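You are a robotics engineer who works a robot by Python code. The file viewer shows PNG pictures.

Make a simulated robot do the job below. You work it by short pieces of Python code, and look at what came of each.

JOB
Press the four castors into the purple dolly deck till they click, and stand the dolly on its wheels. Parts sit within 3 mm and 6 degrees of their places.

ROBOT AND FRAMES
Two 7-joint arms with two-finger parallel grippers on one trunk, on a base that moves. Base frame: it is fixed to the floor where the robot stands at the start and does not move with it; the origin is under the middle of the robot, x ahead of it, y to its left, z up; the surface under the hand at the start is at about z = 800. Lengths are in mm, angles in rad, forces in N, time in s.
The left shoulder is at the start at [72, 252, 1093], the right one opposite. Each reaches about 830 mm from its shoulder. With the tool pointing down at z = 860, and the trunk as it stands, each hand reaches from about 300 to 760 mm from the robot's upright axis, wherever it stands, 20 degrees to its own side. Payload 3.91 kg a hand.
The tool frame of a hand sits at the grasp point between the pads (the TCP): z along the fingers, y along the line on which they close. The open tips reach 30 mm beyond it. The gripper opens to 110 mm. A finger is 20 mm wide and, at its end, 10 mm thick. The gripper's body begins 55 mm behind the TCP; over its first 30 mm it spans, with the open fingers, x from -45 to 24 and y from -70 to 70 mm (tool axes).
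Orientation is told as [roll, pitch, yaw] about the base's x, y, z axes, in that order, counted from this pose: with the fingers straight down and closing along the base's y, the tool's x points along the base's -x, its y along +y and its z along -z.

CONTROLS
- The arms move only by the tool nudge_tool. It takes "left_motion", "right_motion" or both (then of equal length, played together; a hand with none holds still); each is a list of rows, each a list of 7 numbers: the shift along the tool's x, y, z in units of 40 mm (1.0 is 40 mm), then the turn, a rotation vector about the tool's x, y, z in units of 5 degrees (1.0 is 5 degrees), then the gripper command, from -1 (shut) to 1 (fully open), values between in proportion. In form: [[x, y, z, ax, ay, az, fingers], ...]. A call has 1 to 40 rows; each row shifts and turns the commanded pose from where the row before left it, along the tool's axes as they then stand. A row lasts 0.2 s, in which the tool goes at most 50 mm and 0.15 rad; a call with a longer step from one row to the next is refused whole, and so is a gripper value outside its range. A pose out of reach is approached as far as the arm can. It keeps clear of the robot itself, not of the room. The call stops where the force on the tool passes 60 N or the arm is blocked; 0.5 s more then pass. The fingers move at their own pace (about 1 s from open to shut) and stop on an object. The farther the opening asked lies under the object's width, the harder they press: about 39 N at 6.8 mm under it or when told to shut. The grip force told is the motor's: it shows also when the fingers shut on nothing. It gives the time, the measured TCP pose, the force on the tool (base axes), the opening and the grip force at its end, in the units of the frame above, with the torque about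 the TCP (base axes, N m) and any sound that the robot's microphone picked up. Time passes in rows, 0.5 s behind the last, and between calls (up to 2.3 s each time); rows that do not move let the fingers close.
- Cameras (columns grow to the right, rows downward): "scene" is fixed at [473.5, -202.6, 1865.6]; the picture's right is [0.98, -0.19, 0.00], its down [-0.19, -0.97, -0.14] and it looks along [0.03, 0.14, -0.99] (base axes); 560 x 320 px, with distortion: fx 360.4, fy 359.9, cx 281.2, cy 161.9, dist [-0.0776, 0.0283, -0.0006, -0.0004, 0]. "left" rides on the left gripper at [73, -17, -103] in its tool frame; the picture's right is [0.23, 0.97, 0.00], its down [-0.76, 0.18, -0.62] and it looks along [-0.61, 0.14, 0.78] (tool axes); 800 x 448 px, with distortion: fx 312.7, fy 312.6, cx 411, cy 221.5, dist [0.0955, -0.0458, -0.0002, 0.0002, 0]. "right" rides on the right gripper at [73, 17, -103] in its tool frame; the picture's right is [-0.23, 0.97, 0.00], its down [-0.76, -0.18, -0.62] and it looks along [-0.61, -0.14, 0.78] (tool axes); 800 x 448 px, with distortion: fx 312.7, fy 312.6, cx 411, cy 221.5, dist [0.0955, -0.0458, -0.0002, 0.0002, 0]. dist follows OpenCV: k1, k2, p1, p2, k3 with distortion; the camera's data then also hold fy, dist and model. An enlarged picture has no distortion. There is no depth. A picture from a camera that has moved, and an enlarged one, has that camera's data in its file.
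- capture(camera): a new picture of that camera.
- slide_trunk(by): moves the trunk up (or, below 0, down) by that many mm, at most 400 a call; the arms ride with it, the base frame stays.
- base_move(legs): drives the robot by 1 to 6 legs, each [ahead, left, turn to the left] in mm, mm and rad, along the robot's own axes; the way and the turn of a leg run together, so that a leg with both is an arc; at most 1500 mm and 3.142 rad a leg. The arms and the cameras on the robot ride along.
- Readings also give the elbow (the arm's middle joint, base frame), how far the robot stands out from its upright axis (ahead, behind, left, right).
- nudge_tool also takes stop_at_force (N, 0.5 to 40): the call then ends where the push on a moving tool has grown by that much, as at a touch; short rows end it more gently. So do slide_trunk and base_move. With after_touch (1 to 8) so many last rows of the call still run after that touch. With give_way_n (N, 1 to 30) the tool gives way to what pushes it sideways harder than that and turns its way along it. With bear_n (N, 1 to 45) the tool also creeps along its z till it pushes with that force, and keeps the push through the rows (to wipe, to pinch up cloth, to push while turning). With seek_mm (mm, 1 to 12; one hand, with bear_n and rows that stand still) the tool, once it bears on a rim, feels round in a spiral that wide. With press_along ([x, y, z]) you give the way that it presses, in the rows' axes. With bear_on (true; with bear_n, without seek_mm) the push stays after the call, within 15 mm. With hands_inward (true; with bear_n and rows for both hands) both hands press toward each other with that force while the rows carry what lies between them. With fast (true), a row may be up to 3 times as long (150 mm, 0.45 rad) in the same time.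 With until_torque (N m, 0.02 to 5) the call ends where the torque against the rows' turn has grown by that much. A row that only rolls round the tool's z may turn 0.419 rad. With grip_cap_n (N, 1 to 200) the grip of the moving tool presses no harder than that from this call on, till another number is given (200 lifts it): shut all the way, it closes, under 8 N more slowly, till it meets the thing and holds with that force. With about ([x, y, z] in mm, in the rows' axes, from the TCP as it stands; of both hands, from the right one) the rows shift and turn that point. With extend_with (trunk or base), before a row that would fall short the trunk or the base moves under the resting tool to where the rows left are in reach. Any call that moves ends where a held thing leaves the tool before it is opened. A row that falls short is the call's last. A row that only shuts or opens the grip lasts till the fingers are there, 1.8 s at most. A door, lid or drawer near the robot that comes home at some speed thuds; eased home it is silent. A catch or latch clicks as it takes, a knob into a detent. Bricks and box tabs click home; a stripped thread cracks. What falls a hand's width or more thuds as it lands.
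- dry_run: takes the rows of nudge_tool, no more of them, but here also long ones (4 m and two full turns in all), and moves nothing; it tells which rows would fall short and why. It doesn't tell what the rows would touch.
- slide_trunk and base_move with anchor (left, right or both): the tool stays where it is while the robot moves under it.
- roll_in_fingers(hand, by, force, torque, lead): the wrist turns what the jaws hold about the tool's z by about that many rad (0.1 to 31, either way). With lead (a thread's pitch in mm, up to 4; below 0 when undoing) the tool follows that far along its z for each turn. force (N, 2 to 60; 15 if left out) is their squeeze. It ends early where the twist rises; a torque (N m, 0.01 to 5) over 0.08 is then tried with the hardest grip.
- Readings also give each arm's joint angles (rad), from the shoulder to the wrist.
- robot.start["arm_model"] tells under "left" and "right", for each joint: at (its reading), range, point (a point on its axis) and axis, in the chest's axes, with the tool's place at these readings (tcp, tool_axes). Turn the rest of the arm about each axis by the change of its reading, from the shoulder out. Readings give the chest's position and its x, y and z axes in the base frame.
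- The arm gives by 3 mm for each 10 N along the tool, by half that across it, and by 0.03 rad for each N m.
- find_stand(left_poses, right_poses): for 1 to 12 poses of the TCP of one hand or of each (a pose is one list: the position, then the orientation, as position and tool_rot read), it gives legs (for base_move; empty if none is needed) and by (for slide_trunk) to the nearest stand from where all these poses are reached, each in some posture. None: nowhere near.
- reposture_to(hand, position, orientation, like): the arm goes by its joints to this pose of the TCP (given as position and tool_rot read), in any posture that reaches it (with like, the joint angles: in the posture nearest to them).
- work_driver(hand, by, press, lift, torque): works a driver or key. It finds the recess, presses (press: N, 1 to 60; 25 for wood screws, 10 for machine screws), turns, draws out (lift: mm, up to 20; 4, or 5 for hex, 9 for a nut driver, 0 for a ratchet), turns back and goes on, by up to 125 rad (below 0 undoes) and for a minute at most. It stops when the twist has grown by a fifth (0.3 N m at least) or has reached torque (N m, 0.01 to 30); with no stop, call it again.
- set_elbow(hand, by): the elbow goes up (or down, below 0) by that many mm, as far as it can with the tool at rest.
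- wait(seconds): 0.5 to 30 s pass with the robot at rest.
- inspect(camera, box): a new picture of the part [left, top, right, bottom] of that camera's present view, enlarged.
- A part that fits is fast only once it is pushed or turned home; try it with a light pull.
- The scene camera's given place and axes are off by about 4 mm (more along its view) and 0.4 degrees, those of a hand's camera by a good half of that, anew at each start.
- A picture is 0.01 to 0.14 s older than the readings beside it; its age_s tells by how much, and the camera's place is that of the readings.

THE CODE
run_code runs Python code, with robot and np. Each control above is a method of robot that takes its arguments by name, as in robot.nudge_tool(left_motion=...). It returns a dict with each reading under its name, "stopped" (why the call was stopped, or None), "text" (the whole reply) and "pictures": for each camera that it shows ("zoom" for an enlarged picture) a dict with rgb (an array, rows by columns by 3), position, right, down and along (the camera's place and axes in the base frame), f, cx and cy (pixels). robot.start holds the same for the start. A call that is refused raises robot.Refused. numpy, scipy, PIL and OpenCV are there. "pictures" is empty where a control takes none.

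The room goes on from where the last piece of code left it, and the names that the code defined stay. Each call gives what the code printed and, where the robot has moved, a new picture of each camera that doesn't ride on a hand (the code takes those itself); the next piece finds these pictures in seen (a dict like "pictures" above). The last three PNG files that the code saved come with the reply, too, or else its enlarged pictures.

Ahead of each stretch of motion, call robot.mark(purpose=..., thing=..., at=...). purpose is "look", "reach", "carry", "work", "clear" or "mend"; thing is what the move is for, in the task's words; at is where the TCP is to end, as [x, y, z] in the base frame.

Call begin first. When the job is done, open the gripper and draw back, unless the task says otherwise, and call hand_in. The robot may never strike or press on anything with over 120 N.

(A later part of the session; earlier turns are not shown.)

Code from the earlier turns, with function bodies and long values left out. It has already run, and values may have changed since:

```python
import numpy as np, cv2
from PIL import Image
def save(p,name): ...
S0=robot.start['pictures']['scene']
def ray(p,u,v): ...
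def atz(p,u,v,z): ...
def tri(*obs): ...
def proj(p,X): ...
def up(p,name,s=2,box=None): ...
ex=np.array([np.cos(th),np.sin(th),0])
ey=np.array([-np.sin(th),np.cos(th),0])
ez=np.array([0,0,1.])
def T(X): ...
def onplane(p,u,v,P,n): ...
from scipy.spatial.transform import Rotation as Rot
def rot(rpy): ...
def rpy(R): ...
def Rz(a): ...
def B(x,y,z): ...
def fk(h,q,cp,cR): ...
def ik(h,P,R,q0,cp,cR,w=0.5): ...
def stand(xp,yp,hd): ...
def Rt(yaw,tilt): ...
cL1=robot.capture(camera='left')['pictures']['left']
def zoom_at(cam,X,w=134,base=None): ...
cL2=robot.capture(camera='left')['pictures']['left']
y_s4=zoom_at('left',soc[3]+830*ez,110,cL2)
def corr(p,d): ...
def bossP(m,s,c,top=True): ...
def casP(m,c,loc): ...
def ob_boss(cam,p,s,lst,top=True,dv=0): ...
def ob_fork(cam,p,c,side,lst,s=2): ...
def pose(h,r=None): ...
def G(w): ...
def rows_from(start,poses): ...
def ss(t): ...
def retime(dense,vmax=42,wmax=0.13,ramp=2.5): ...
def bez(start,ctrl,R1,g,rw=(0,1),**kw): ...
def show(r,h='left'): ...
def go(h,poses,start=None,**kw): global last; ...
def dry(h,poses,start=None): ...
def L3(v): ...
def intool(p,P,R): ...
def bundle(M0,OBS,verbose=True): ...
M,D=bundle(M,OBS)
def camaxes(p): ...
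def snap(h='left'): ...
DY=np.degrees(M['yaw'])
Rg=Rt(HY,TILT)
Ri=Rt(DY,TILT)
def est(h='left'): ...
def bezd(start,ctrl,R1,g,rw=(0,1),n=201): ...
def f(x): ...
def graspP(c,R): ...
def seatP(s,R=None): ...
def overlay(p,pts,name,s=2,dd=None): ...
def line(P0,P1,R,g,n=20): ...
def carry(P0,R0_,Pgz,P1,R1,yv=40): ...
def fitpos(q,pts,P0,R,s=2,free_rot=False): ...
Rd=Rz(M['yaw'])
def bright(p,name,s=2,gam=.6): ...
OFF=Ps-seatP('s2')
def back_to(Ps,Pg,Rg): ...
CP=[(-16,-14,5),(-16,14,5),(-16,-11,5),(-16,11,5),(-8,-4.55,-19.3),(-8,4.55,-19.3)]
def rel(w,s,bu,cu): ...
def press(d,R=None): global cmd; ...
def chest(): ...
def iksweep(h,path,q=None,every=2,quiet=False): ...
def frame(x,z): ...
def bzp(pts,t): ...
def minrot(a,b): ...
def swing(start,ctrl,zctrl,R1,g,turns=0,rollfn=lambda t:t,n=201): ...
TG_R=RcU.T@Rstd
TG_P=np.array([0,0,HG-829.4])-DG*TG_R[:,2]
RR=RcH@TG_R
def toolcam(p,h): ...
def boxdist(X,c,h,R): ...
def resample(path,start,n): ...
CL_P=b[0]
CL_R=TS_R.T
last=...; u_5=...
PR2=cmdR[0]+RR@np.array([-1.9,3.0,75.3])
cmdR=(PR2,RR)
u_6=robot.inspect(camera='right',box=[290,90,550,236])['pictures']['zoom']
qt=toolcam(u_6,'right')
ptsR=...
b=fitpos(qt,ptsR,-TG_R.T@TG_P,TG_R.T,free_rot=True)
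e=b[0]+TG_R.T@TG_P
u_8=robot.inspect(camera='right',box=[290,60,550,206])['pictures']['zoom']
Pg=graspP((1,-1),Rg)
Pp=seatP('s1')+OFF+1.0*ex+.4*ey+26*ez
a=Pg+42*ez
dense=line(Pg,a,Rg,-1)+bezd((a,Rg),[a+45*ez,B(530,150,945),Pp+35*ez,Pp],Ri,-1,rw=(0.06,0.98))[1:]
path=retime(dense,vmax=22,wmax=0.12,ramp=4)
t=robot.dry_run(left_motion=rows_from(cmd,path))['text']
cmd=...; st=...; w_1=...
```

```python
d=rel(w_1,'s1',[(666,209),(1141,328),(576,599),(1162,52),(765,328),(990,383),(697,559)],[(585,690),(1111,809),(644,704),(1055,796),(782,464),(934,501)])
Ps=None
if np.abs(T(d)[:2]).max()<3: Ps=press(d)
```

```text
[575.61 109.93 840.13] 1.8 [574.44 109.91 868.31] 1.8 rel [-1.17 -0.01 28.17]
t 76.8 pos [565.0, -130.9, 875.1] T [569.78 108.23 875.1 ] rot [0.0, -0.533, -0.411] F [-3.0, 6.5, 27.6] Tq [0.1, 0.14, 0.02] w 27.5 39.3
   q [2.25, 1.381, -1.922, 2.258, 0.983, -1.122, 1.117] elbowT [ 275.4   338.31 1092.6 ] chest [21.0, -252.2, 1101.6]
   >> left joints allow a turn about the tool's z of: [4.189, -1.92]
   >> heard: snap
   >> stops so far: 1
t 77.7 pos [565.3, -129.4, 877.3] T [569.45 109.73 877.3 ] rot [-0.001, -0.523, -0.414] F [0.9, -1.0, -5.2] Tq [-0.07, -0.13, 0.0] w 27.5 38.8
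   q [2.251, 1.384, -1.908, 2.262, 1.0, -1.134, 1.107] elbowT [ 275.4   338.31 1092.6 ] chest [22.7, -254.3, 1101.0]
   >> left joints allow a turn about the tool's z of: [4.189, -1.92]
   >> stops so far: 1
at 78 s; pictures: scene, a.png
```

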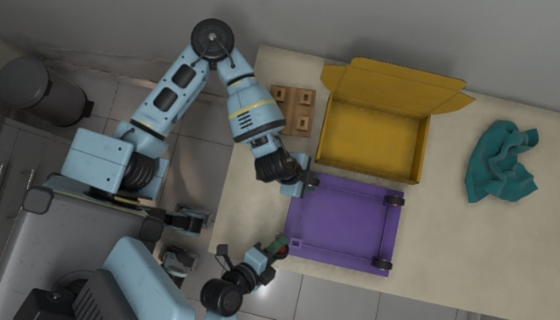

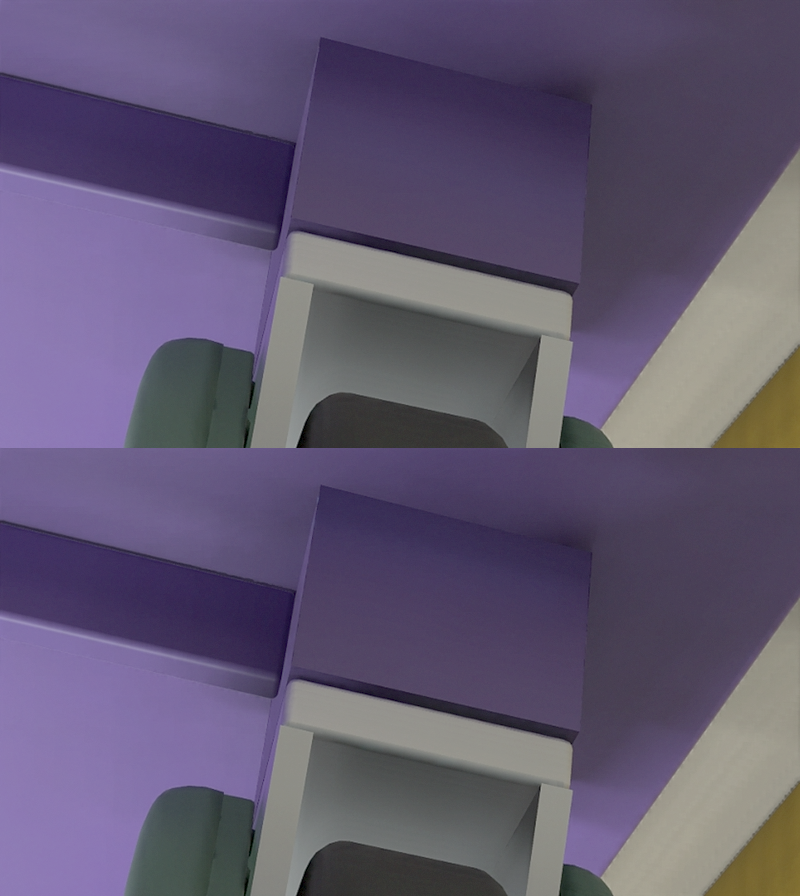

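```python
def c2(p,h): return corr(p,D[h])
q4=c2(y_s4,'left'); b4=bossP(M,'s4',(0,0))
# deck side edge and rib from earlier enlargements
print('deck corner',T(atz(q4,141,343,M['zb'])-b4))
E=atz(q4,141,343,M['zb'])
for uv in [(133,275),(196,0),(209,0),(220,0)]: print('side',T(onplane(q4,*uv,E,ey)))
for uv in [(443,133),(467,135),(433,92)]: print('rib',T(onplane(q4,*uv,b4-17*ex,ex)-b4))
print('table edge L',[T(atz(c2(cL2,'left'),*uv,800)) for uv in [(425,5),(408,130),(391,255)]],[T(atz(c2(cL1,'left'),*uv,800)) for uv in [(62,30),(67,200)]])
qs=c2(seen['scene'],'scene'); print('scene',[T(atz(c2(S0,'scene'),*uv,800)) for uv in [(266,265),(400,294)]])
# finger length from the hand-over picture
qq=toolcam(u_5,'right'); 
Pc_=-TG_R.T@TG_P+np.array([-2,3,75.5]); Rc_=TG_R.T
for uv in [(1487,125),(1578,215)]:
    X=onplane(qq,uv[0]/2,uv[1]/2,Pc_+Rc_@np.array([0,-8,0]),Rc_[:,1]); Xc_=Rc_.T@(X-Pc_); print('pad end in left tool',CL_P+CL_R@Xc_)
te=robot.inspect(camera='scene',box=[270,230,410,310])['pictures']['zoom']; up(te,'a.png')
```

```text
deck corner [ 37.96 -37.01 -21.68]
side [ 853.01 -103.89  796.12]
side [ 798.55 -103.89  793.55]
side [ 792.45 -103.89  803.99]
side [ 787.58 -103.89  812.31]
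rib [-17.    -1.7  -11.18]
rib [-17.     2.11 -11.49]
rib [-17.    -1.4  -22.84]
table edge L [array([ 640.08, -151.91,  800.  ]), array([ 746.09, -150.79,  800.  ]), array([ 931.48, -148.42,  800.  ])] [array([ 754.49, -148.68,  800.  ]), array([ 961.86, -147.99,  800.  ])]
scene [array([ 505.71, -149.5 ,  800.  ]), array([ 903.24, -144.52,  800.  ])]
pad end in left tool [  9.23  -7.95 -42.3 ]
pad end in left tool [ 21.27  -7.95 -48.79]
at 78 s; pictures: a.png
```

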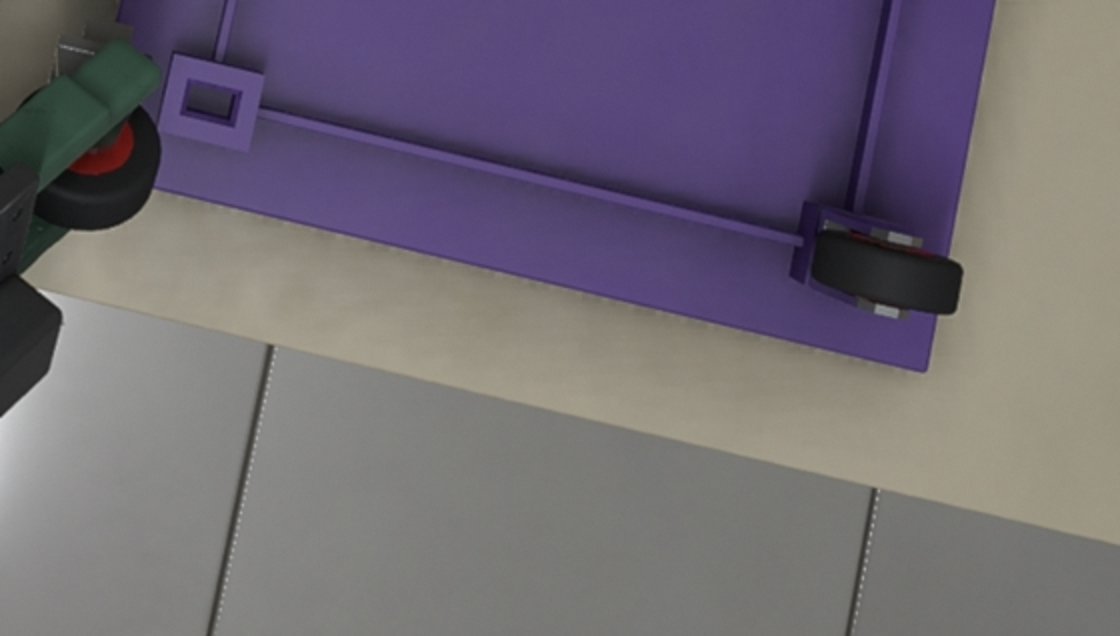

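```python
dx=Rd[:,0]; dy=Rd[:,1]; ZT=800.5
def Rax(a,ang): return Rot.from_rotvec(np.array(a)*ang).as_matrix()
DECK=np.array([(x,y,z) for x in (-160,160) for y in (-125,125) for z in (0,18)],float)
WHL=np.array([(sx*120.5+25*np.cos(t),sy*88.2+w,73+25*np.sin(t)) for sx in (-1,1) for sy in (-1,1) for w in (-9,9) for t in np.linspace(0,2*np.pi,24,endpoint=False)])
ALLP=np.vstack([DECK,WHL])
def flip_dense(P0,R0_,GP,GR,P1,sgn,pmax=68,pend=20,n=301):
    # GP,GR: tool in deck frame
    pts=(ALLP-GP)@GR; out=[]
    for t in np.linspace(0,1,n):
        up_=np.sin(min(t/.36,1)*np.pi/2); dn=1-np.cos(np.clip((t-.66)/.34,0,1)*np.pi/2)
        p=np.radians(pmax*up_-(pmax-pend)*dn); ro=sgn*np.pi*ss((t-.27)/.52)
        R=Rax(dx,-p)@R0_@Rz(ro)
        out.append([t,p,R,(pts@R.T)])
    return out
q3=np.array(last['right_joint angles'])
Pp3=seatP('s3')+OFF+26*ez
pa=bez(cmdR,[Pp3+35*ez,Pp3],Ri,-1,vmax=20)
Pd=seatP('s3')+B(-110,-128,0)
q4_=iksweep('right',pa+bez((Pp3,Ri),[seatP('s3')],Ri,0)+bez((seatP('s3'),Ri),[Pd],Ri,0),q3,every=4)
Cd=np.array([M['cx'],M['cy'],ZT])+B(-110,-128,0)
for sx in (-1,1):
    print('camera side',sx)
    GR=frame([sx,0,0],[0,1,0]); GP=np.array([0,-84.5,14.5])
    RE=Rd@GR; PE=Cd+Rd@GP
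    for turns in ([0] if sx<0 else [0,1,-1]):
        d4,ang=swing((Pd-50*Ri[:,2],Ri),[Pd-70*Ri[:,2]-100*ey,PE-170*dy+30*ez,PE-100*dy],[],RE,0,turns)
        if abs(ang)>4.5: continue
        print('roll',ang); q5=iksweep('right',retime(d4+line(PE-100*dy,PE,RE,0)[1:]),q4_,every=5)
        for sgn in (1,-1):
            fl=flip_dense(PE,RE,GP,GR,None,sgn,n=41)
            path=[]
            for t,p,R,X in fl:
                P=PE+ex*70*ss(t)+ey*108*ss(min(1,t*2)); P[2]=ZT-X[:,2].min()+15*ss(t*4); path.append((P,R,-1))
            print('  sgn',sgn); iksweep('right',path,q5,every=5)
```

```text
2.15] 0.0 el [ 406. -553.  936.] wr [ 587. -330. 1051.]
10 [ 594. -137. 1005.] [ 2.12  0.07 -1.35  1.34 -1.41  1.31 -1.96] 0.0 el [ 453. -498. 1103.] wr [ 594. -232. 1170.]
15 [ 605. -100. 1034.] [ 2.31 -0.13 -1.5   1.04 -1.24  1.37 -1.71] 0.0 el [ 443. -430. 1162.] wr [ 606. -172. 1211.]
20 [ 618.  -83. 1069.] [ 2.4  -0.24 -1.53  0.8  -1.13  1.42 -0.85] 0.0 el [ 429. -391. 1184.] wr [ 618. -155. 1245.]
25 [ 631.  -83. 1051.] [ 2.37 -0.27 -1.55  0.73 -1.13  1.41  0.19] 0.0 el [ 430. -382. 1174.] wr [ 631. -155. 1228.]
30 [ 642.  -83. 1018.] [ 2.28 -0.23 -1.54  0.78 -1.17  1.32  0.87] 0.0 el [ 439. -396. 1149.] wr [ 642. -167. 1189.]
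35 [ 650.  -83. 1004.] [ 2.14 -0.07 -1.45  0.98 -1.14  1.07  0.87] 0.0 el [ 453. -449. 1107.] wr [ 650. -215. 1142.]
40 [653. -83. 956.] [ 1.82  0.04 -1.3   1.09 -0.98  0.78  0.52] 0.0 el [ 443. -487. 1006.] wr [ 654. -262. 1021.]
  sgn -1
0 [ 583. -191.  815.] [ 0.98 -0.01 -0.42  1.29 -1.45  1.25 -3.  ] 0.0 el [ 290. -475.  803.] wr [ 584. -381.  815.]
5 [ 586. -175.  941.] [ 1.56  0.23 -0.94  1.59 -1.63  1.19 -2.15] 0.0 el [ 406. -553.  936.] wr [ 587. -330. 1051.]
10 [ 594. -137. 1005.] [ 2.12  0.07 -1.35  1.34 -1.41  1.31 -1.96] 0.0 el [ 453. -498. 1103.] wr [ 594. -232. 1170.]
15 [ 605. -100. 1034.] [ 2.29 -0.13 -1.46  1.04 -1.28  1.39 -2.37] 0.0 el [ 445. -429. 1156.] wr [ 606. -171. 1211.]
20 [ 618.  -83. 1069.] [ 2.23 -0.13 -1.26  1.18 -1.57  1.46 -3.  ] 50.2 el [ 447. -430. 1141.] wr [ 568. -162. 1238.]
25 [ 631.  -83. 1051.] [ 2.85 -0.4  -2.57  0.98 -2.86 -1.01 -1.95] 27.8 el [ 368. -352. 1277.] wr [ 615. -176. 1219.]
30 [ 642.  -83. 1018.] [ 2.76 -0.38 -2.57  0.97 -2.86 -0.94 -2.7 ] 22.7 el [ 386. -359. 1256.] wr [ 629. -185. 1181.]
35 [ 650.  -83. 1004.] [ 2.61 -0.26 -2.44  0.98 -2.86 -0.83 -2.88] 0.0 el [ 415. -395. 1226.] wr [ 650. -215. 1142.]
40 [653. -83. 956.] [ 2.34 -0.1  -2.19  1.01 -2.86 -0.69 -3.  ] 42.8 el [ 448. -445. 1150.] wr [ 661. -245. 1053.]
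camera side 1
roll -2.6179938779914944
0 [ 432. -198.  917.] [ 2.37  0.   -1.77  2.18 -1.92  1.51 -1.03] 0.0 el [ 444. -474. 1175.] wr [ 337. -200. 1082.]
5 [ 445. -253.  915.] [ 2.26  0.37 -1.77  2.39 -2.16  1.33 -1.71] 0.0 el [ 429. -595. 1136.] wr [ 353. -302. 1074.]
10 [ 484. -295.  896.] [ 2.19  0.74 -1.89  2.36 -2.32  0.75 -2.52] 0.0 el [ 367. -701. 1104.] wr [ 406. -404. 1030.]
15 [ 528. -317.  868.] [ 2.27  0.78 -2.22  2.06 -2.68 -0.05 -2.82] 0.0 el [ 355. -712. 1116.] wr [ 477. -476.  958.]
20 [ 568. -317.  838.] [ 2.11  0.65 -2.15  1.63 -2.86 -0.6  -3.  ] 51.7 el [ 385. -679. 1076.] wr [ 567. -494.  909.]
25 [ 583. -265.  815.] [ 2.06  0.38 -2.13  1.29 -2.86 -0.84 -3.  ] 149.1 el [ 429. -601. 1061.] wr [ 633. -434.  902.]
28 [ 583. -191.  815.] [ 2.07  0.22 -2.12  1.27 -2.86 -0.69 -3.  ] 141.3 el [ 445. -550. 1065.] wr [ 626. -353.  911.]
  sgn 1
0 [ 583. -191.  815.] [ 2.07  0.22 -2.12  1.27 -2.86 -0.69 -3.  ] 141.3 el [ 445. -550. 1065.] wr [ 626. -353.  911.]
5 [ 586. -175.  941.] [ 2.63  0.09 -2.36  1.57 -2.86 -0.48 -3.  ] 37.7 el [ 418. -509. 1240.] wr [ 586. -309. 1075.]
10 [ 594. -137. 1005.] [ 2.89 -0.25 -2.54  1.34 -2.86 -0.79 -2.84] 0.0 el [ 369. -398. 1299.] wr [ 594. -232. 1170.]
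15 [ 605. -100. 1034.] [ 2.92 -0.38 -2.57  1.14 -2.86 -0.95 -2.38] 15.5 el [ 357. -356. 1294.] wr [ 596. -182. 1206.]
20 [ 618.  -83. 1069.] [ 2.9  -0.4  -2.57  0.99 -2.86 -1.06 -1.37] 20.8 el [ 359. -350. 1288.] wr [ 607. -173. 1238.]
25 [ 631.  -83. 1051.] [ 2.85 -0.4  -2.57  0.98 -2.86 -1.01 -0.31] 27.9 el [ 369. -352. 1277.] wr [ 615. -176. 1219.]
30 [ 642.  -83. 1018.] [ 2.76 -0.38 -2.57  0.97 -2.86 -0.94  0.33] 22.8 el [ 386. -359. 1256.] wr [ 630. -185. 1181.]
35 [ 650.  -83. 1004.] [ 2.63 -0.28 -2.48  0.98 -2.8  -0.84  0.23] 0.0 el [ 412. -391. 1229.] wr [ 651. -215. 1141.]
40 [653. -83. 956.] [ 2.33 -0.08 -2.28  1.09 -2.51 -0.68 -0.34] 0.0 el [ 449. -455. 1148.] wr [ 654. -262. 1021.]
  sgn -1
0 [ 583. -191.  815.] [ 2.07  0.22 -2.12  1.27 -2.86 -0.69 -3.  ] 141.3 el [ 445. -550. 1065.] wr [ 626. -353.  911.]
5 [ 586. -175.  941.] [ 2.63  0.09 -2.36  1.57 -2.86 -0.48 -3.  ] 37.7 el [ 418. -509. 1240.] wr [ 586. -309. 1075.]
10 [ 594. -137. 1005.] [ 2.89 -0.25 -2.54  1.34 -2.86 -0.79 -2.84] 0.0 el [ 369. -398. 1299.] wr [ 594. -232. 1170.]
15 [ 605. -100. 1034.] [ 2.92 -0.39 -2.57  1.14 -2.86 -0.95 -3.  ] 17.6 el [ 355. -353. 1295.] wr [ 594. -179. 1208.]
20 [ 618.  -83. 1069.] [ 2.97 -0.4  -2.51  1.   -2.86 -1.1  -3.  ] 190.5 el [ 344. -347. 1303.] wr [ 587. -160. 1269.]
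25 [ 631.  -83. 1051.] [ 2.97 -0.4  -2.44  0.94 -2.86 -1.2  -3.  ] 406.3 el [ 342. -346. 1304.] wr [ 578. -147. 1290.]
30 [ 642.  -83. 1018.] [ 2.97 -0.4  -2.41  0.98 -2.86 -1.12 -3.  ] 548.5 el [ 342. -345. 1304.] wr [ 571. -140. 1280.]
35 [ 650.  -83. 1004.] [ 2.97 -0.4  -2.51  1.98 -2.86  1.31 -3.  ] 538.0 el [ 344. -347. 1303.] wr [ 434. -232. 1031.]
40 [653. -83. 956.] [ 2.97 -0.4  -2.56  2.05 -2.86  1.51 -3.  ] 486.0 el [ 345. -349. 1303.] wr [ 426. -254. 1021.]
roll 3.665191429188092
0 [ 432. -198.  917.] [ 2.37  0.   -1.77  2.17 -1.92  1.51 -0.99] 0.0 el [ 444. -473. 1174.] wr [ 337. -199. 1082.]
5 [ 439. -240.  918.] [ 2.29  0.27 -1.76  2.36 -2.1   1.41 -0.52] 0.0 el [ 438. -563. 1146.] wr [ 345. -276. 1079.]
10 [ 464. -278.  906.] [ 2.    0.62 -1.62  2.41 -2.28  1.2  -0.26] 0.0 el [ 393. -667. 1062.] wr [ 378. -359. 1055.]
15 [ 498. -304.  887.] [ 1.63  0.84 -1.34  2.28 -2.14  0.83 -0.21] 0.0 el [ 322. -721.  986.] wr [ 428. -432. 1009.]
20 [ 534. -318.  864.] [ 1.43  0.86 -1.21  2.02 -1.5   0.56 -0.43] 0.0 el [ 295. -724.  951.] wr [ 486. -482.  948.]
25 [ 565. -319.  840.] [ 1.26  0.71 -1.02  1.69 -0.95  0.74 -0.54] 0.0 el [ 295. -688.  900.] wr [ 541. -502.  883.]
30 [ 582. -300.  820.] [ 1.26  0.55 -1.03  1.4  -0.66  0.94 -0.27] 0.0 el [ 316. -645.  879.] wr [ 578. -490.  828.]
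35 [ 583. -191.  815.] [ 1.3   0.32 -1.13  1.29 -0.66  0.82 -0.14] 0.0 el [ 348. -574.  867.] wr [ 584. -381.  815.]
  sgn 1
0 [ 583. -191.  815.] [ 1.3   0.32 -1.13  1.29 -0.66  0.82 -0.14] 0.0 el [ 348. -574.  867.] wr [ 584. -381.  815.]
5 [ 586. -175.  941.] [ 2.    0.38 -1.56  1.59 -1.11  0.72  0.88] 0.0 el [ 431. -596. 1060.] wr [ 586. -330. 1051.]
10 [ 594. -137. 1005.] [ 2.21  0.09 -1.48  1.34 -1.28  1.21  1.15] 0.0 el [ 451. -502. 1131.] wr [ 594. -231. 1170.]
15 [ 605. -100. 1034.] [ 2.32 -0.13 -1.51  1.04 -1.22  1.36  1.43] 0.0 el [ 443. -429. 1164.] wr [ 605. -171. 1211.]
20 [ 618.  -83. 1069.] [ 2.41 -0.25 -1.55  0.8  -1.1   1.41  2.29] 0.0 el [ 429. -391. 1187.] wr [ 618. -155. 1245.]
25 [ 631.  -83. 1051.] [ 2.71 -0.4  -2.43  0.76 -0.06  1.18  3.  ] 3.2 el [ 389. -349. 1244.] wr [ 630. -158. 1227.]
30 [ 642.  -83. 1018.] [ 2.83 -0.29 -2.57  1.27  0.58  0.65  3.  ] 70.9 el [ 380. -386. 1281.] wr [ 604. -221. 1149.]
35 [ 650.  -83. 1004.] [ 2.71 -0.26 -2.57  1.18  0.71  0.7   3.  ] 30.6 el [ 403. -397. 1251.] wr [ 631. -234. 1121.]
40 [653. -83. 956.] [ 2.33 -0.07 -2.26  1.08  0.61  0.67  2.82] 0.0 el [ 449. -456. 1146.] wr [ 654. -262. 1021.]
  sgn -1
0 [ 583. -191.  815.] [ 1.3   0.32 -1.13  1.29 -0.66  0.82 -0.14] 0.0 el [ 348. -574.  867.] wr [ 584. -381.  815.]
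5 [ 586. -175.  941.] [ 2.    0.38 -1.56  1.59 -1.11  0.72  0.88] 0.0 el [ 431. -596. 1060.] wr [ 586. -330. 1051.]
10 [ 594. -137. 1005.] [ 2.21  0.09 -1.48  1.34 -1.28  1.21  1.15] 0.0 el [ 451. -502. 1131.] wr [ 594. -231. 1170.]
15 [ 605. -100. 1034.] [ 2.31 -0.13 -1.5   1.04 -1.24  1.37  0.77] 0.0 el [ 443. -429. 1162.] wr [ 605. -171. 1211.]
20 [ 618.  -83. 1069.] [ 2.39 -0.25 -1.51  0.8  -1.16  1.43 -0.3 ] 0.0 el [ 430. -391. 1182.] wr [ 618. -155. 1245.]
25 [ 631.  -83. 1051.] [ 2.36 -0.27 -1.53  0.73 -1.16  1.42 -1.45] 0.0 el [ 430. -382. 1172.] wr [ 631. -155. 1228.]
30 [ 642.  -83. 1018.] [ 2.27 -0.23 -1.51  0.78 -1.2   1.33 -2.16] 0.0 el [ 440. -396. 1146.] wr [ 643. -167. 1189.]
35 [ 650.  -83. 1004.] [ 2.11 -0.08 -1.39  0.98 -1.21  1.1  -2.26] 0.0 el [ 453. -448. 1098.] wr [ 651. -215. 1142.]
40 [653. -83. 956.] [ 1.7  -0.01 -1.07  1.09 -1.25  0.91 -2.54] 0.0 el [ 433. -473.  974.] wr [ 654. -262. 1021.]
at 78 s; pictures: none, as the robot has not moved
```

```python
pre=[(Ps+2.5*ez,Ri,-1),(Ps+1*ez,Ri,-1),(Ps+1*ez,Ri,G(56))]
Ppark=B(490,255,985); Rpark=Rt(DY-30,25)
robot.mark(purpose='clear',thing='castor',at=L3(Ppark))
r=go('left',pre,cmd); cmd=pre[-1][:2]
a=cmd[0]+50*ez-10*ex
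pl=retime(line(cmd[0],a,Ri,G(56))+bezd((a,Ri),[a+50*ez-10*ex,Ppark],Rpark,G(56),rw=(.1,1))[1:],vmax=26,ramp=3)
Pp3=seatP('s3')+OFF+1.5*ex+2*ey+29*ez
pr=[(cmdR[0],cmdR[1],-1)]*2+bez(cmdR,[Pp3+40*ez,Pp3],Ri,-1,vmax=15,wmax=.1,ramp=3)
n=max(len(pl),len(pr)); pl=resample(pl,cmd,n); pr=resample(pr,cmdR,n)
iksweep('left',pl,every=3)
rl=rows_from(cmd,pl); rr=rows_from(cmdR,pr)
ext=rows_from(pr[-1][:2],[(Pp3-44*ez,Ri,-1),(Pd,Ri,-1)])
t=robot.dry_run(left_motion=rl+[[0,0,0,0,0,0,G(56)]]*2,right_motion=rr+ext)['text']; print(n,t)
if 'every row' in t and last['left_gripper_width']>50:
    robot.mark(purpose='carry',thing='castor',at=L3(seatP('s3')))
    last=robot.nudge_tool(left_motion=rl,right_motion=rr); show(last); show(last,'right')
    cmd=pl[-1][:2]; cmdR=pr[-1][:2]
    w_1=robot.inspect(camera='right',box=[302,45,502,157])['pictures']['zoom']; bright(w_1,'b.png',2,.75)
    save(robot.capture(camera='left')['pictures']['left'],'a.png')
```

```text
t 78.7 pos [565.2, -131.7, 876.1] T [570.28 107.58 876.1 ] rot [-0.002, -0.527, -0.412] F [0.3, -0.3, 0.2] Tq [0.01, 0.01, 0.0] w 56.2 0.1
   q [2.244, 1.384, -1.909, 2.264, 0.99, -1.129, 1.114] elbowT [ 275.4   338.31 1092.6 ] chest [22.4, -254.2, 1101.2]
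   >> left joints allow a turn about the tool's z of: [4.189, -1.92]
   >> stops so far: 1
0 [569. 109. 879.] [ 2.11  1.39 -1.74  2.26  1.   -1.16  1.09] 0.0 el [ 274.  341. 1086.] wr [ 474.  109. 1043.]
3 [557. 110. 933.] [ 2.04  1.43 -1.48  2.31  1.14 -1.3   1.02] 0.0 el [ 262.  345. 1089.] wr [ 462.  110. 1097.]
6 [531. 159. 970.] [ 2.01  1.63 -1.32  2.25  1.48 -1.26  0.44] 0.0 el [ 197.  358. 1098.] wr [ 447.  183. 1139.]
9 [503. 222. 982.] [ 1.94  1.8  -1.23  2.13  1.73 -1.27 -0.07] 0.0 el [ 143.  360. 1108.] wr [ 432.  261. 1154.]
12 [490. 255. 985.] [ 1.88  1.87 -1.19  2.07  1.81 -1.26 -0.23] 0.0 el [ 120.  357. 1118.] wr [ 420.  295. 1157.]
13 right hand would fall short: row 12, 13, 14 (row 12: the arm would meet the robot's body; short by 5.0 mm and 0.052 rad; another posture of the arm reaches the last pose; with extend_with the robot looks for a place from which the rows are in reach)
at 79 s; pictures: scene
```

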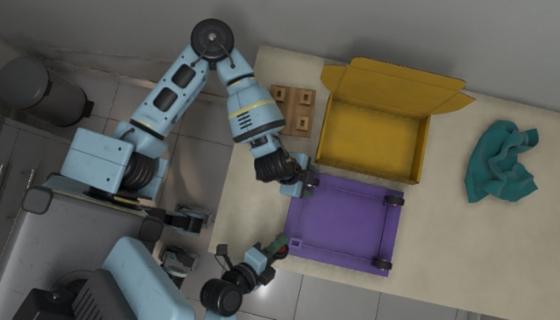

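```python
Ppark=B(545,175,985); Rpark=Rt(DY-30,28)
pl=retime(line(cmd[0],a,Ri,G(56))+bezd((a,Ri),[a+45*ez-5*ex,Ppark],Rpark,G(56),rw=(.1,1))[1:],vmax=30,ramp=2.5)
t=robot.dry_run(left_motion=rows_from(cmd,pl))['text']; print(len(pl),t)
if 'every row' in t:
    robot.mark(purpose='clear',thing='castor',at=L3(Ppark))
    r=go('left',pl,cmd)
    if not r['stopped']:
        robot.mark(purpose='carry',thing='castor',at=L3(seatP('s3')))
        last=robot.base_move(legs=[[0,-5,0.24]]); show(last); show(last,'right'); print(last['robot x, y, heading'])
cR5,stR=est('right'); save(cR5,'a.png')
cL8,cmd=est('left'); save(cL8,'b.png')
```

```text
10 every row is in reach
t 81.1 pos [569.4, -58.9, 985.2] T [544.75 175.89 985.2 ] rot [-0.001, -0.491, -0.937] F [-0.2, 0.2, -0.9] Tq [0.02, 0.0, -0.03] w 56.2 0.1
   q [2.396, 1.63, -1.653, 2.115, 1.642, -1.274, 0.056] elbowT [ 199.45  357.6  1092.4 ] chest [22.3, -254.1, 1101.1]
   >> left joints allow a turn about the tool's z of: [2.967, -2.793]
   >> stops so far: 1
t 82.4 pos [510.7, 73.0, 985.5] T [437.81 272.88 985.5 ] rot [-0.001, -0.49, -0.697] F [0.2, 0.6, -0.6] Tq [0.01, 0.01, 0.0] w 56.2 0.0
   q [2.396, 1.628, -1.653, 2.114, 1.642, -1.274, 0.058] elbowT [  57.87  368.6  1093.6 ] chest [27.6, -246.4, 1101.7]
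   >> stops so far: 1
t 82.4 pos [447.7, -180.4, 952.5] T [482.43  15.61 952.5 ] rot [0.851, -0.362, -0.566] F [-0.3, -0.8, 0.3] Tq [0.01, 0.03, 0.0] w 27.5 39.3
   q [2.011, 0.103, -1.56, 1.92, -2.409, 1.051, -0.984] elbowT [ 509.33 -413.64 1061.2 ] chest [27.6, -246.4, 1101.7]
   >> stops so far: 1
[-26.8, -233.1, -0.254]
at 82 s; pictures: scene, a.png, b.png
```

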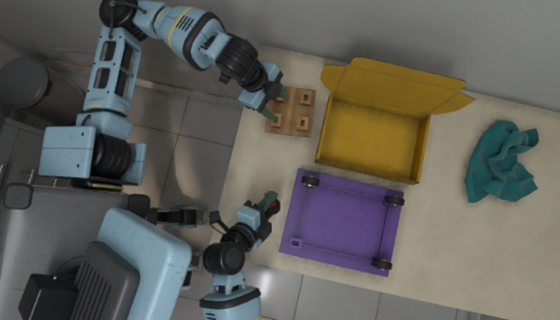

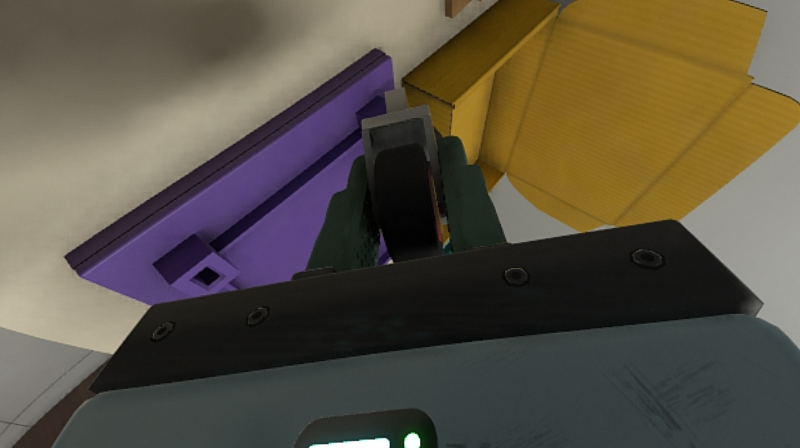

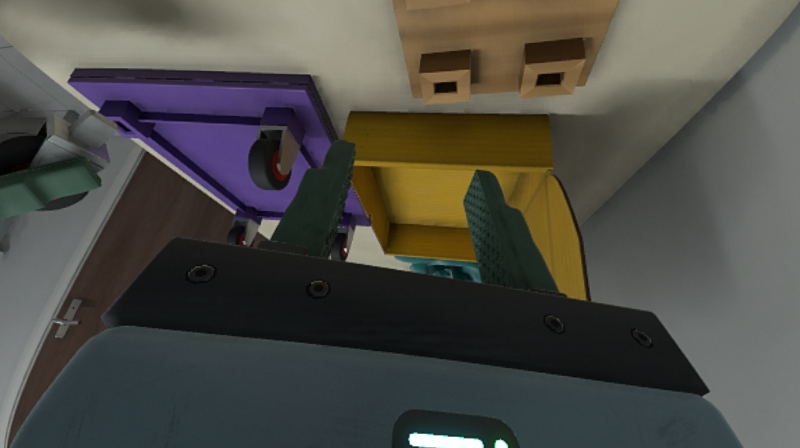

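```python
cmdR=stR
Pp3=seatP('s3')+OFF+1.5*ex+1.5*ey+30*ez
pr=bez(cmdR,[Pp3+45*ez,Pp3],Ri,-1,vmax=22,wmax=.12,ramp=3)
rr=rows_from(cmdR,pr); ext=rows_from(pr[-1][:2],[(Pp3-44*ez,Ri,-1),(Pd,Ri,-1)])
t=robot.dry_run(right_motion=rr+ext)['text']; print(len(pr),t)
if 'every row' in t:
    robot.mark(purpose='carry',thing='castor',at=L3(seatP('s3')))
    r=go('right',pr,cmdR); cmdR=pr[-1][:2]
    w_1=robot.inspect(camera='right',box=[302,38,502,150])['pictures']['zoom']; bright(w_1,'b.png',2,.75)
```

```text
11 every row is in reach
t 85.0 pos [494.7, -290.1, 905.9] T [569.7 -65.8 905.9] rot [0.0, -0.529, -0.413] F [0.6, 0.1, 0.6] Tq [-0.01, -0.02, -0.01] w 27.5 38.7
   q [2.21, -0.031, -1.752, 1.585, -1.983, 1.503, -1.319] elbowT [ 500.24 -368.24 1122.4 ] chest [27.3, -246.4, 1101.7]
   >> right joints allow a turn about the tool's z of: [4.887, -1.745]
   >> stops so far: 1
at 85 s; pictures: scene, b.png
```

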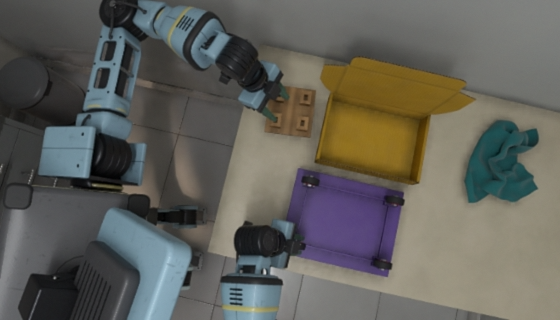

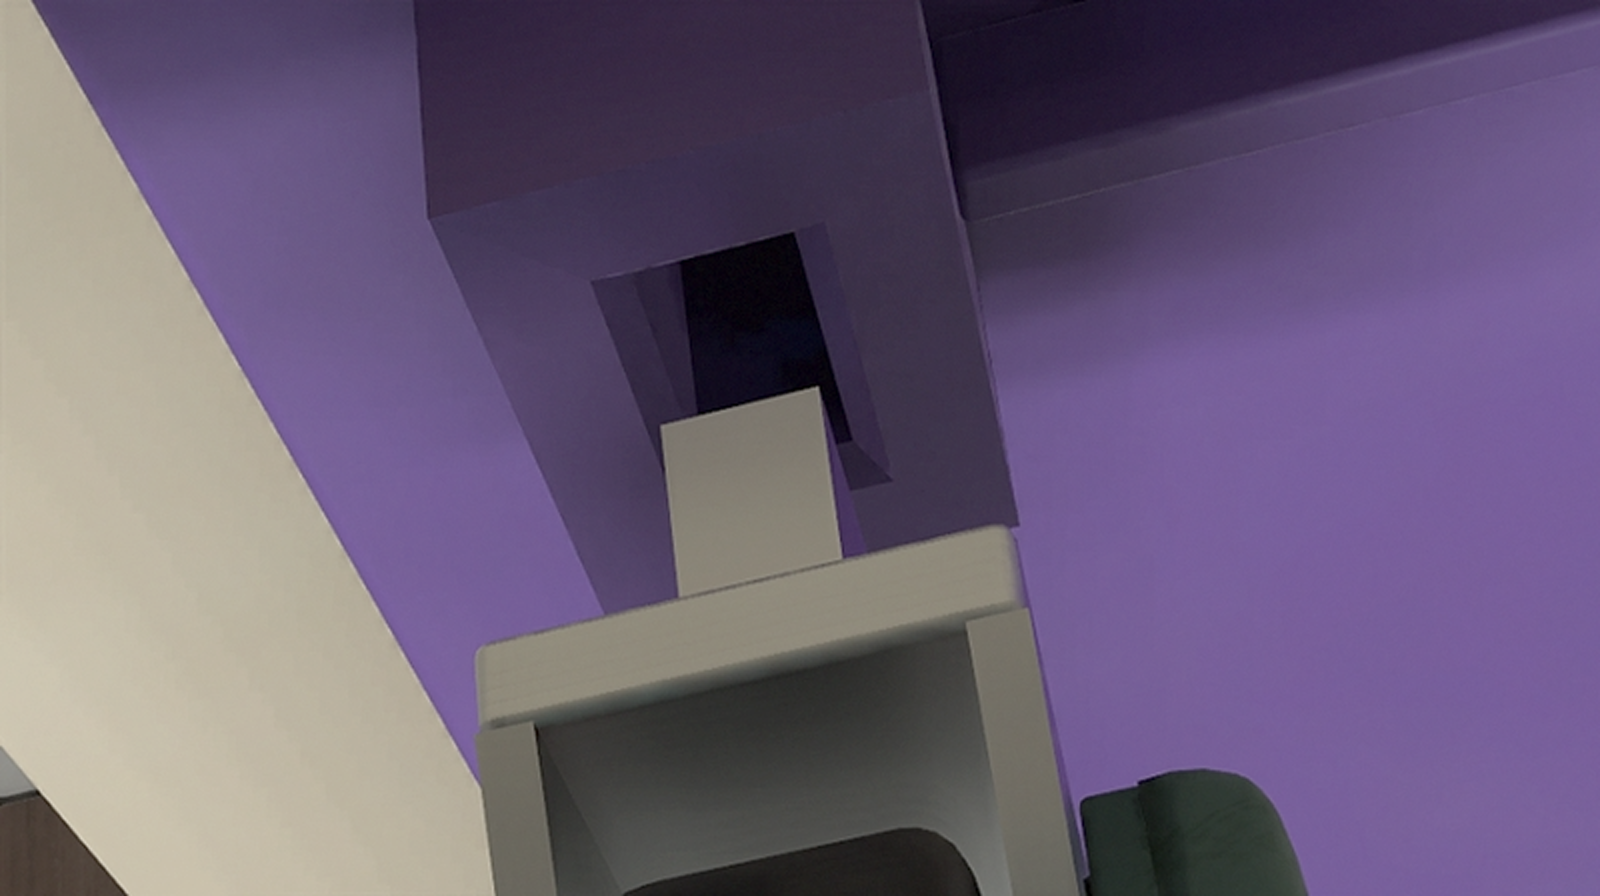

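```python
q=corr(w_1,D['right'])
bpR=[((-17,-14,0),(429,219)),((-17,14,0),(929,91)),((17,14,0),(1017,524)),((-10.3,-6.7,0),(591,282)),((-10.3,6.7,0),(826,224)),((10.3,6.7,0),(893,480))]
cpR=list(zip(CP,[(476,737),(1028,607),(534,722),(967,622),(660,424),(819,385)]))
a_=fitpos(q,bpR,bossP(M,'s3',(0,0)),Rd); b_=fitpos(q,cpR,bossP(M,'s3',(0,0))+30*ez,Rd); d=b_[0]-a_[0]
print(T(a_[0]),a_[2],T(b_[0]),b_[2],'rel',T(d))
Ps=None
if np.abs(T(d)[:2]).max()<3.5 and max(a_[2],b_[2])<2.5:
    t=T(d); Ph=cmdR[0]-(t[0]+0.4)*ex-t[1]*ey; h=t[2]-1.2; Ps=Ph-h*ez
    robot.mark(purpose='work',thing='castor',at=L3(Ps))
    path=[(Ph-ez*x,Ri,-1) for x in (3,8,13,18,23,27) if x<h-2]+[(Ps-ez*x+ex*x*.08,Ri,-1) for x in (0,4,8,11,13)]
    r=go('right',path,cmdR,stop_at_force=32)
    w1=robot.inspect(camera='right',box=[312,70,492,171])['pictures']['zoom']; bright(w1,'a.png',1,.75)
    cmdR=path[-1][:2] if not r['stopped'] else est('right')[1]
    if 'heard' in r['text'] and not r['stopped']:
        Pu=Ps+5*ez
        go('right',[(Ps-4*ez,Ri,-1),(Ps+3*ez,Ri,-1),(Pu,Ri,-1)],cmdR); cmdR=(Pu,Ri)
        w2=robot.inspect(camera='right',box=[312,70,492,171])['pictures']['zoom']
        bright({'rgb':np.vstack([w1['rgb'],w2['rgb']])},'a.png',1,.75)
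```

```text
[573.53 -67.08 840.78] 2.0078729540090308 [572.14 -66.45 870.77] 1.5373387416706237 rel [-1.39  0.63 29.99]
t 87.3 pos [494.6, -291.5, 876.7] T [570.17 -67.12 876.7 ] rot [0.001, -0.536, -0.414] F [-3.5, -4.0, 27.3] Tq [-0.14, 0.23, 0.0] w 27.5 38.8
   q [2.162, -0.04, -1.794, 1.569, -2.033, 1.468, -1.3] elbowT [ 502.37 -365.88 1105.6 ] chest [24.1, -247.0, 1102.3]
   >> right joints allow a turn about the tool's z of: [4.887, -1.745]
   >> heard: snap
   >> stops so far: 1
t 88.9 pos [496.3, -291.1, 881.4] T [571.57 -66.07 881.4 ] rot [-0.004, -0.523, -0.413] F [0.2, 0.1, -0.9] Tq [-0.01, 0.25, -0.03] w 27.5 39.3
   q [2.173, -0.038, -1.782, 1.573, -2.011, 1.477, -1.309] elbowT [ 500.23 -369.45 1108.  ] chest [26.8, -245.7, 1102.2]
   >> right joints allow a turn about the tool's z of: [4.887, -1.745]
   >> stops so far: 1
at 89 s; pictures: scene, a.png
```

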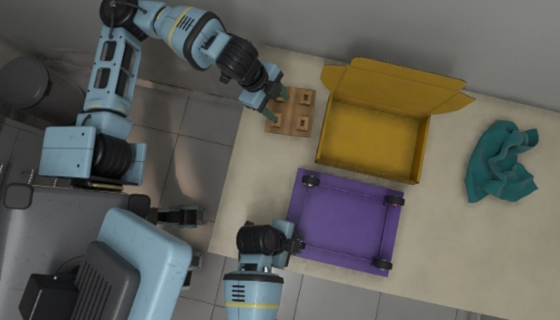

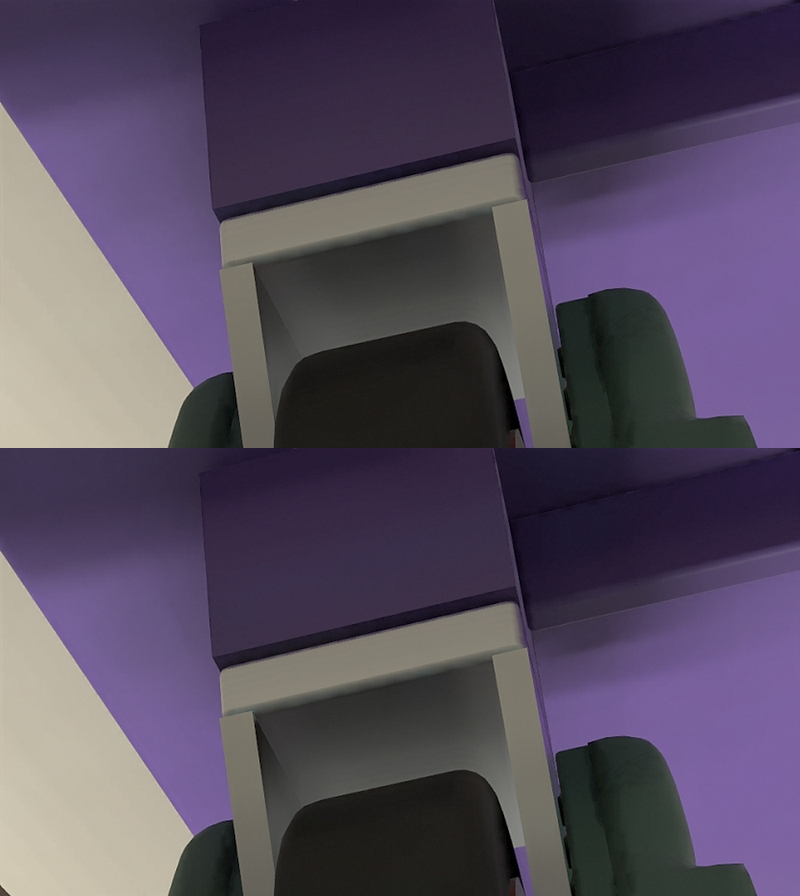

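```python
last=robot.wait(seconds=0.5); show(last,'right')
cL9=robot.capture(camera='left')['pictures']['left']
im=np.vstack([cv2.resize(c_['rgb'][50:130,50:330],None,fx=5,fy=5,interpolation=cv2.INTER_CUBIC) for c_ in (cL8,cL9)]); Image.fromarray(im).save('a.png')
bright(robot.inspect(camera='left',box=[50,40,330,197])['pictures']['zoom'],'b.png',2,.7)
```

```text
t 89.4 pos [496.2, -291.2, 881.2] T [571.52 -66.2  881.2 ] rot [-0.004, -0.523, -0.413] F [0.3, 0.9, -0.9] Tq [-0.03, 0.25, -0.05] w 27.5 39.6
   q [2.173, -0.037, -1.784, 1.573, -2.011, 1.477, -1.309] elbowT [ 499.19 -366.85 1109.8 ] chest [26.7, -245.8, 1102.2]
   >> left_mean force: [0.0, 0.26, 0.13]
   >> right_mean force: [0.8, -0.1, -1.3]
   >> stops so far: 1
at 89 s; pictures: scene, a.png, b.png
```

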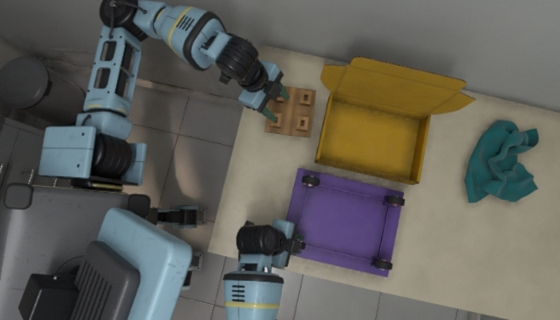

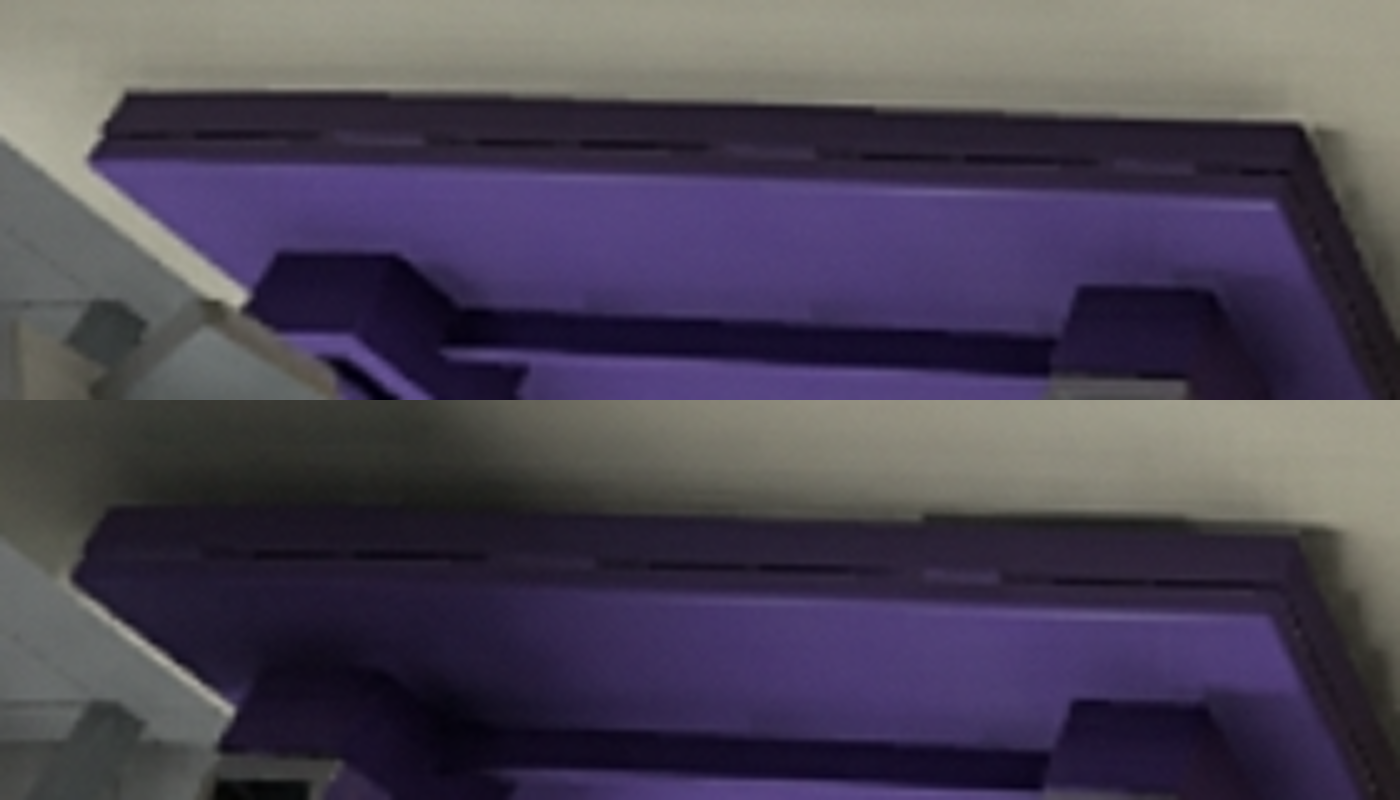

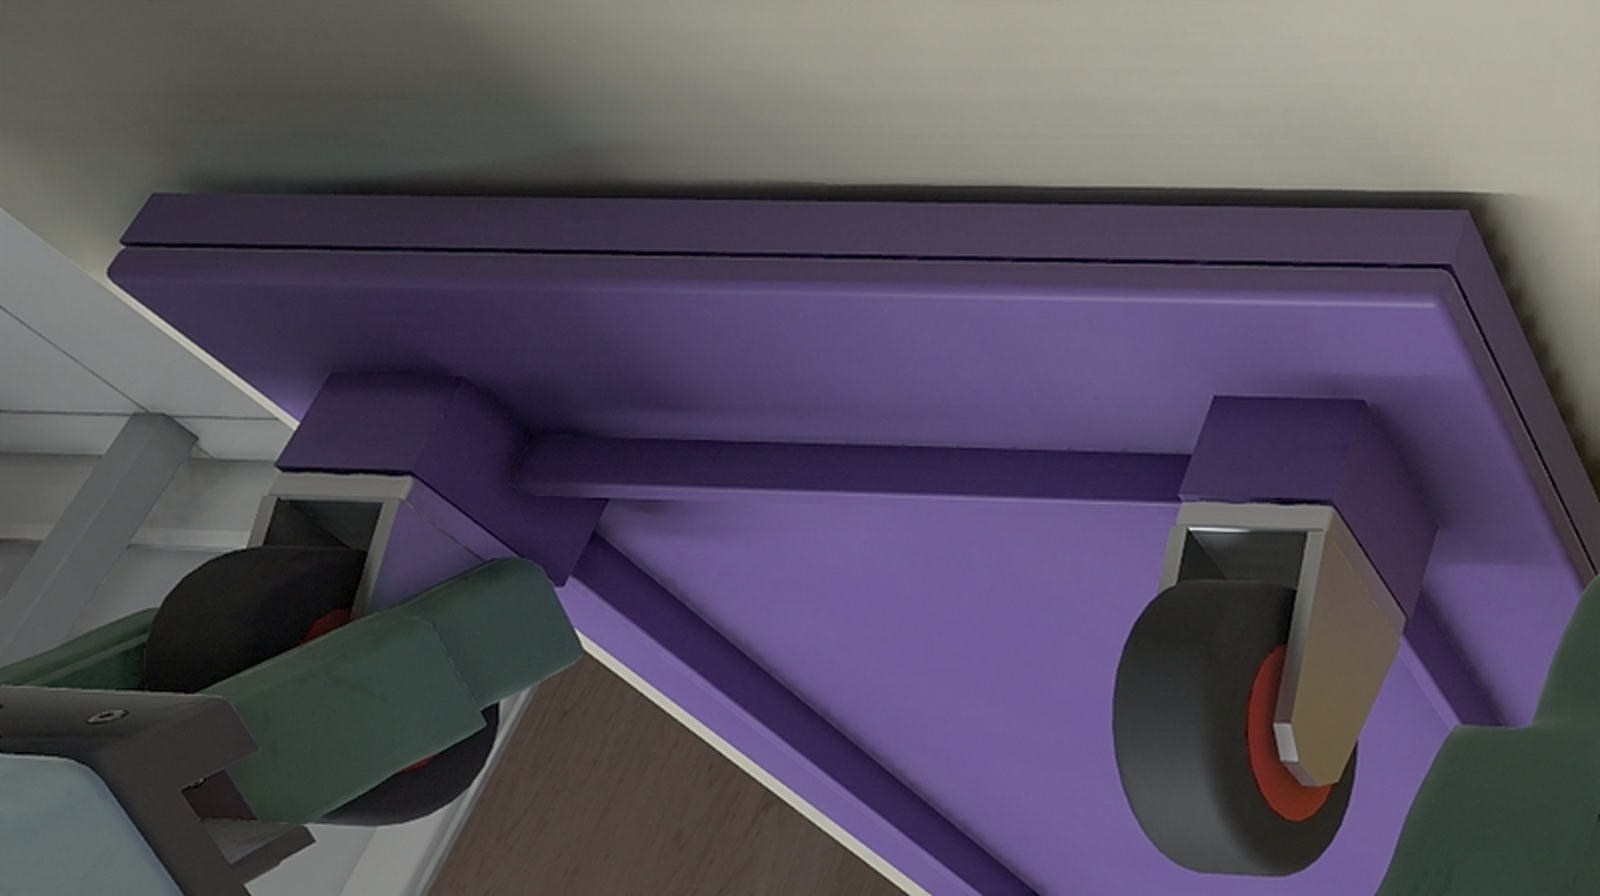

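```python
Pd=cmdR[0]+B(-105,-127,0)
path=retime(line(cmdR[0],Pd,Ri,-1),vmax=16,ramp=3)
t=robot.dry_run(right_motion=rows_from(cmdR,path))['text']; print(len(path),t)
if 'every row' in t:
    robot.mark(purpose='carry',thing='dolly',at=L3(Pd-4.5*ez))
    r=go('right',path,cmdR); cmdR=(Pd,Ri)
cL10=robot.capture(camera='left')['pictures']['left']; save(cL10,'a.png')
w3=robot.inspect(camera='right',box=[312,70,492,171])['pictures']['zoom']; bright(w3,'b.png',1,.75)
te=robot.inspect(camera='scene',box=[200,190,410,310])['pictures']['zoom']; up(te,'c.png')
```

```text
14 every row is in reach
t 92.5 pos [346.8, -364.7, 880.8] T [ 464.48 -193.74  880.8 ] rot [-0.002, -0.523, -0.412] F [0.3, -0.2, -0.7] Tq [0.01, 0.25, 0.04] w 27.5 39.5
   q [2.22, 0.23, -1.826, 2.246, -2.047, 1.628, -0.935] elbowT [ 514.23 -455.96 1119.3 ] chest [26.6, -245.8, 1102.1]
   >> right joints allow a turn about the tool's z of: [4.189, -2.269]
   >> stops so far: 1
at 93 s; pictures: scene, a.png, b.png, c.png
```

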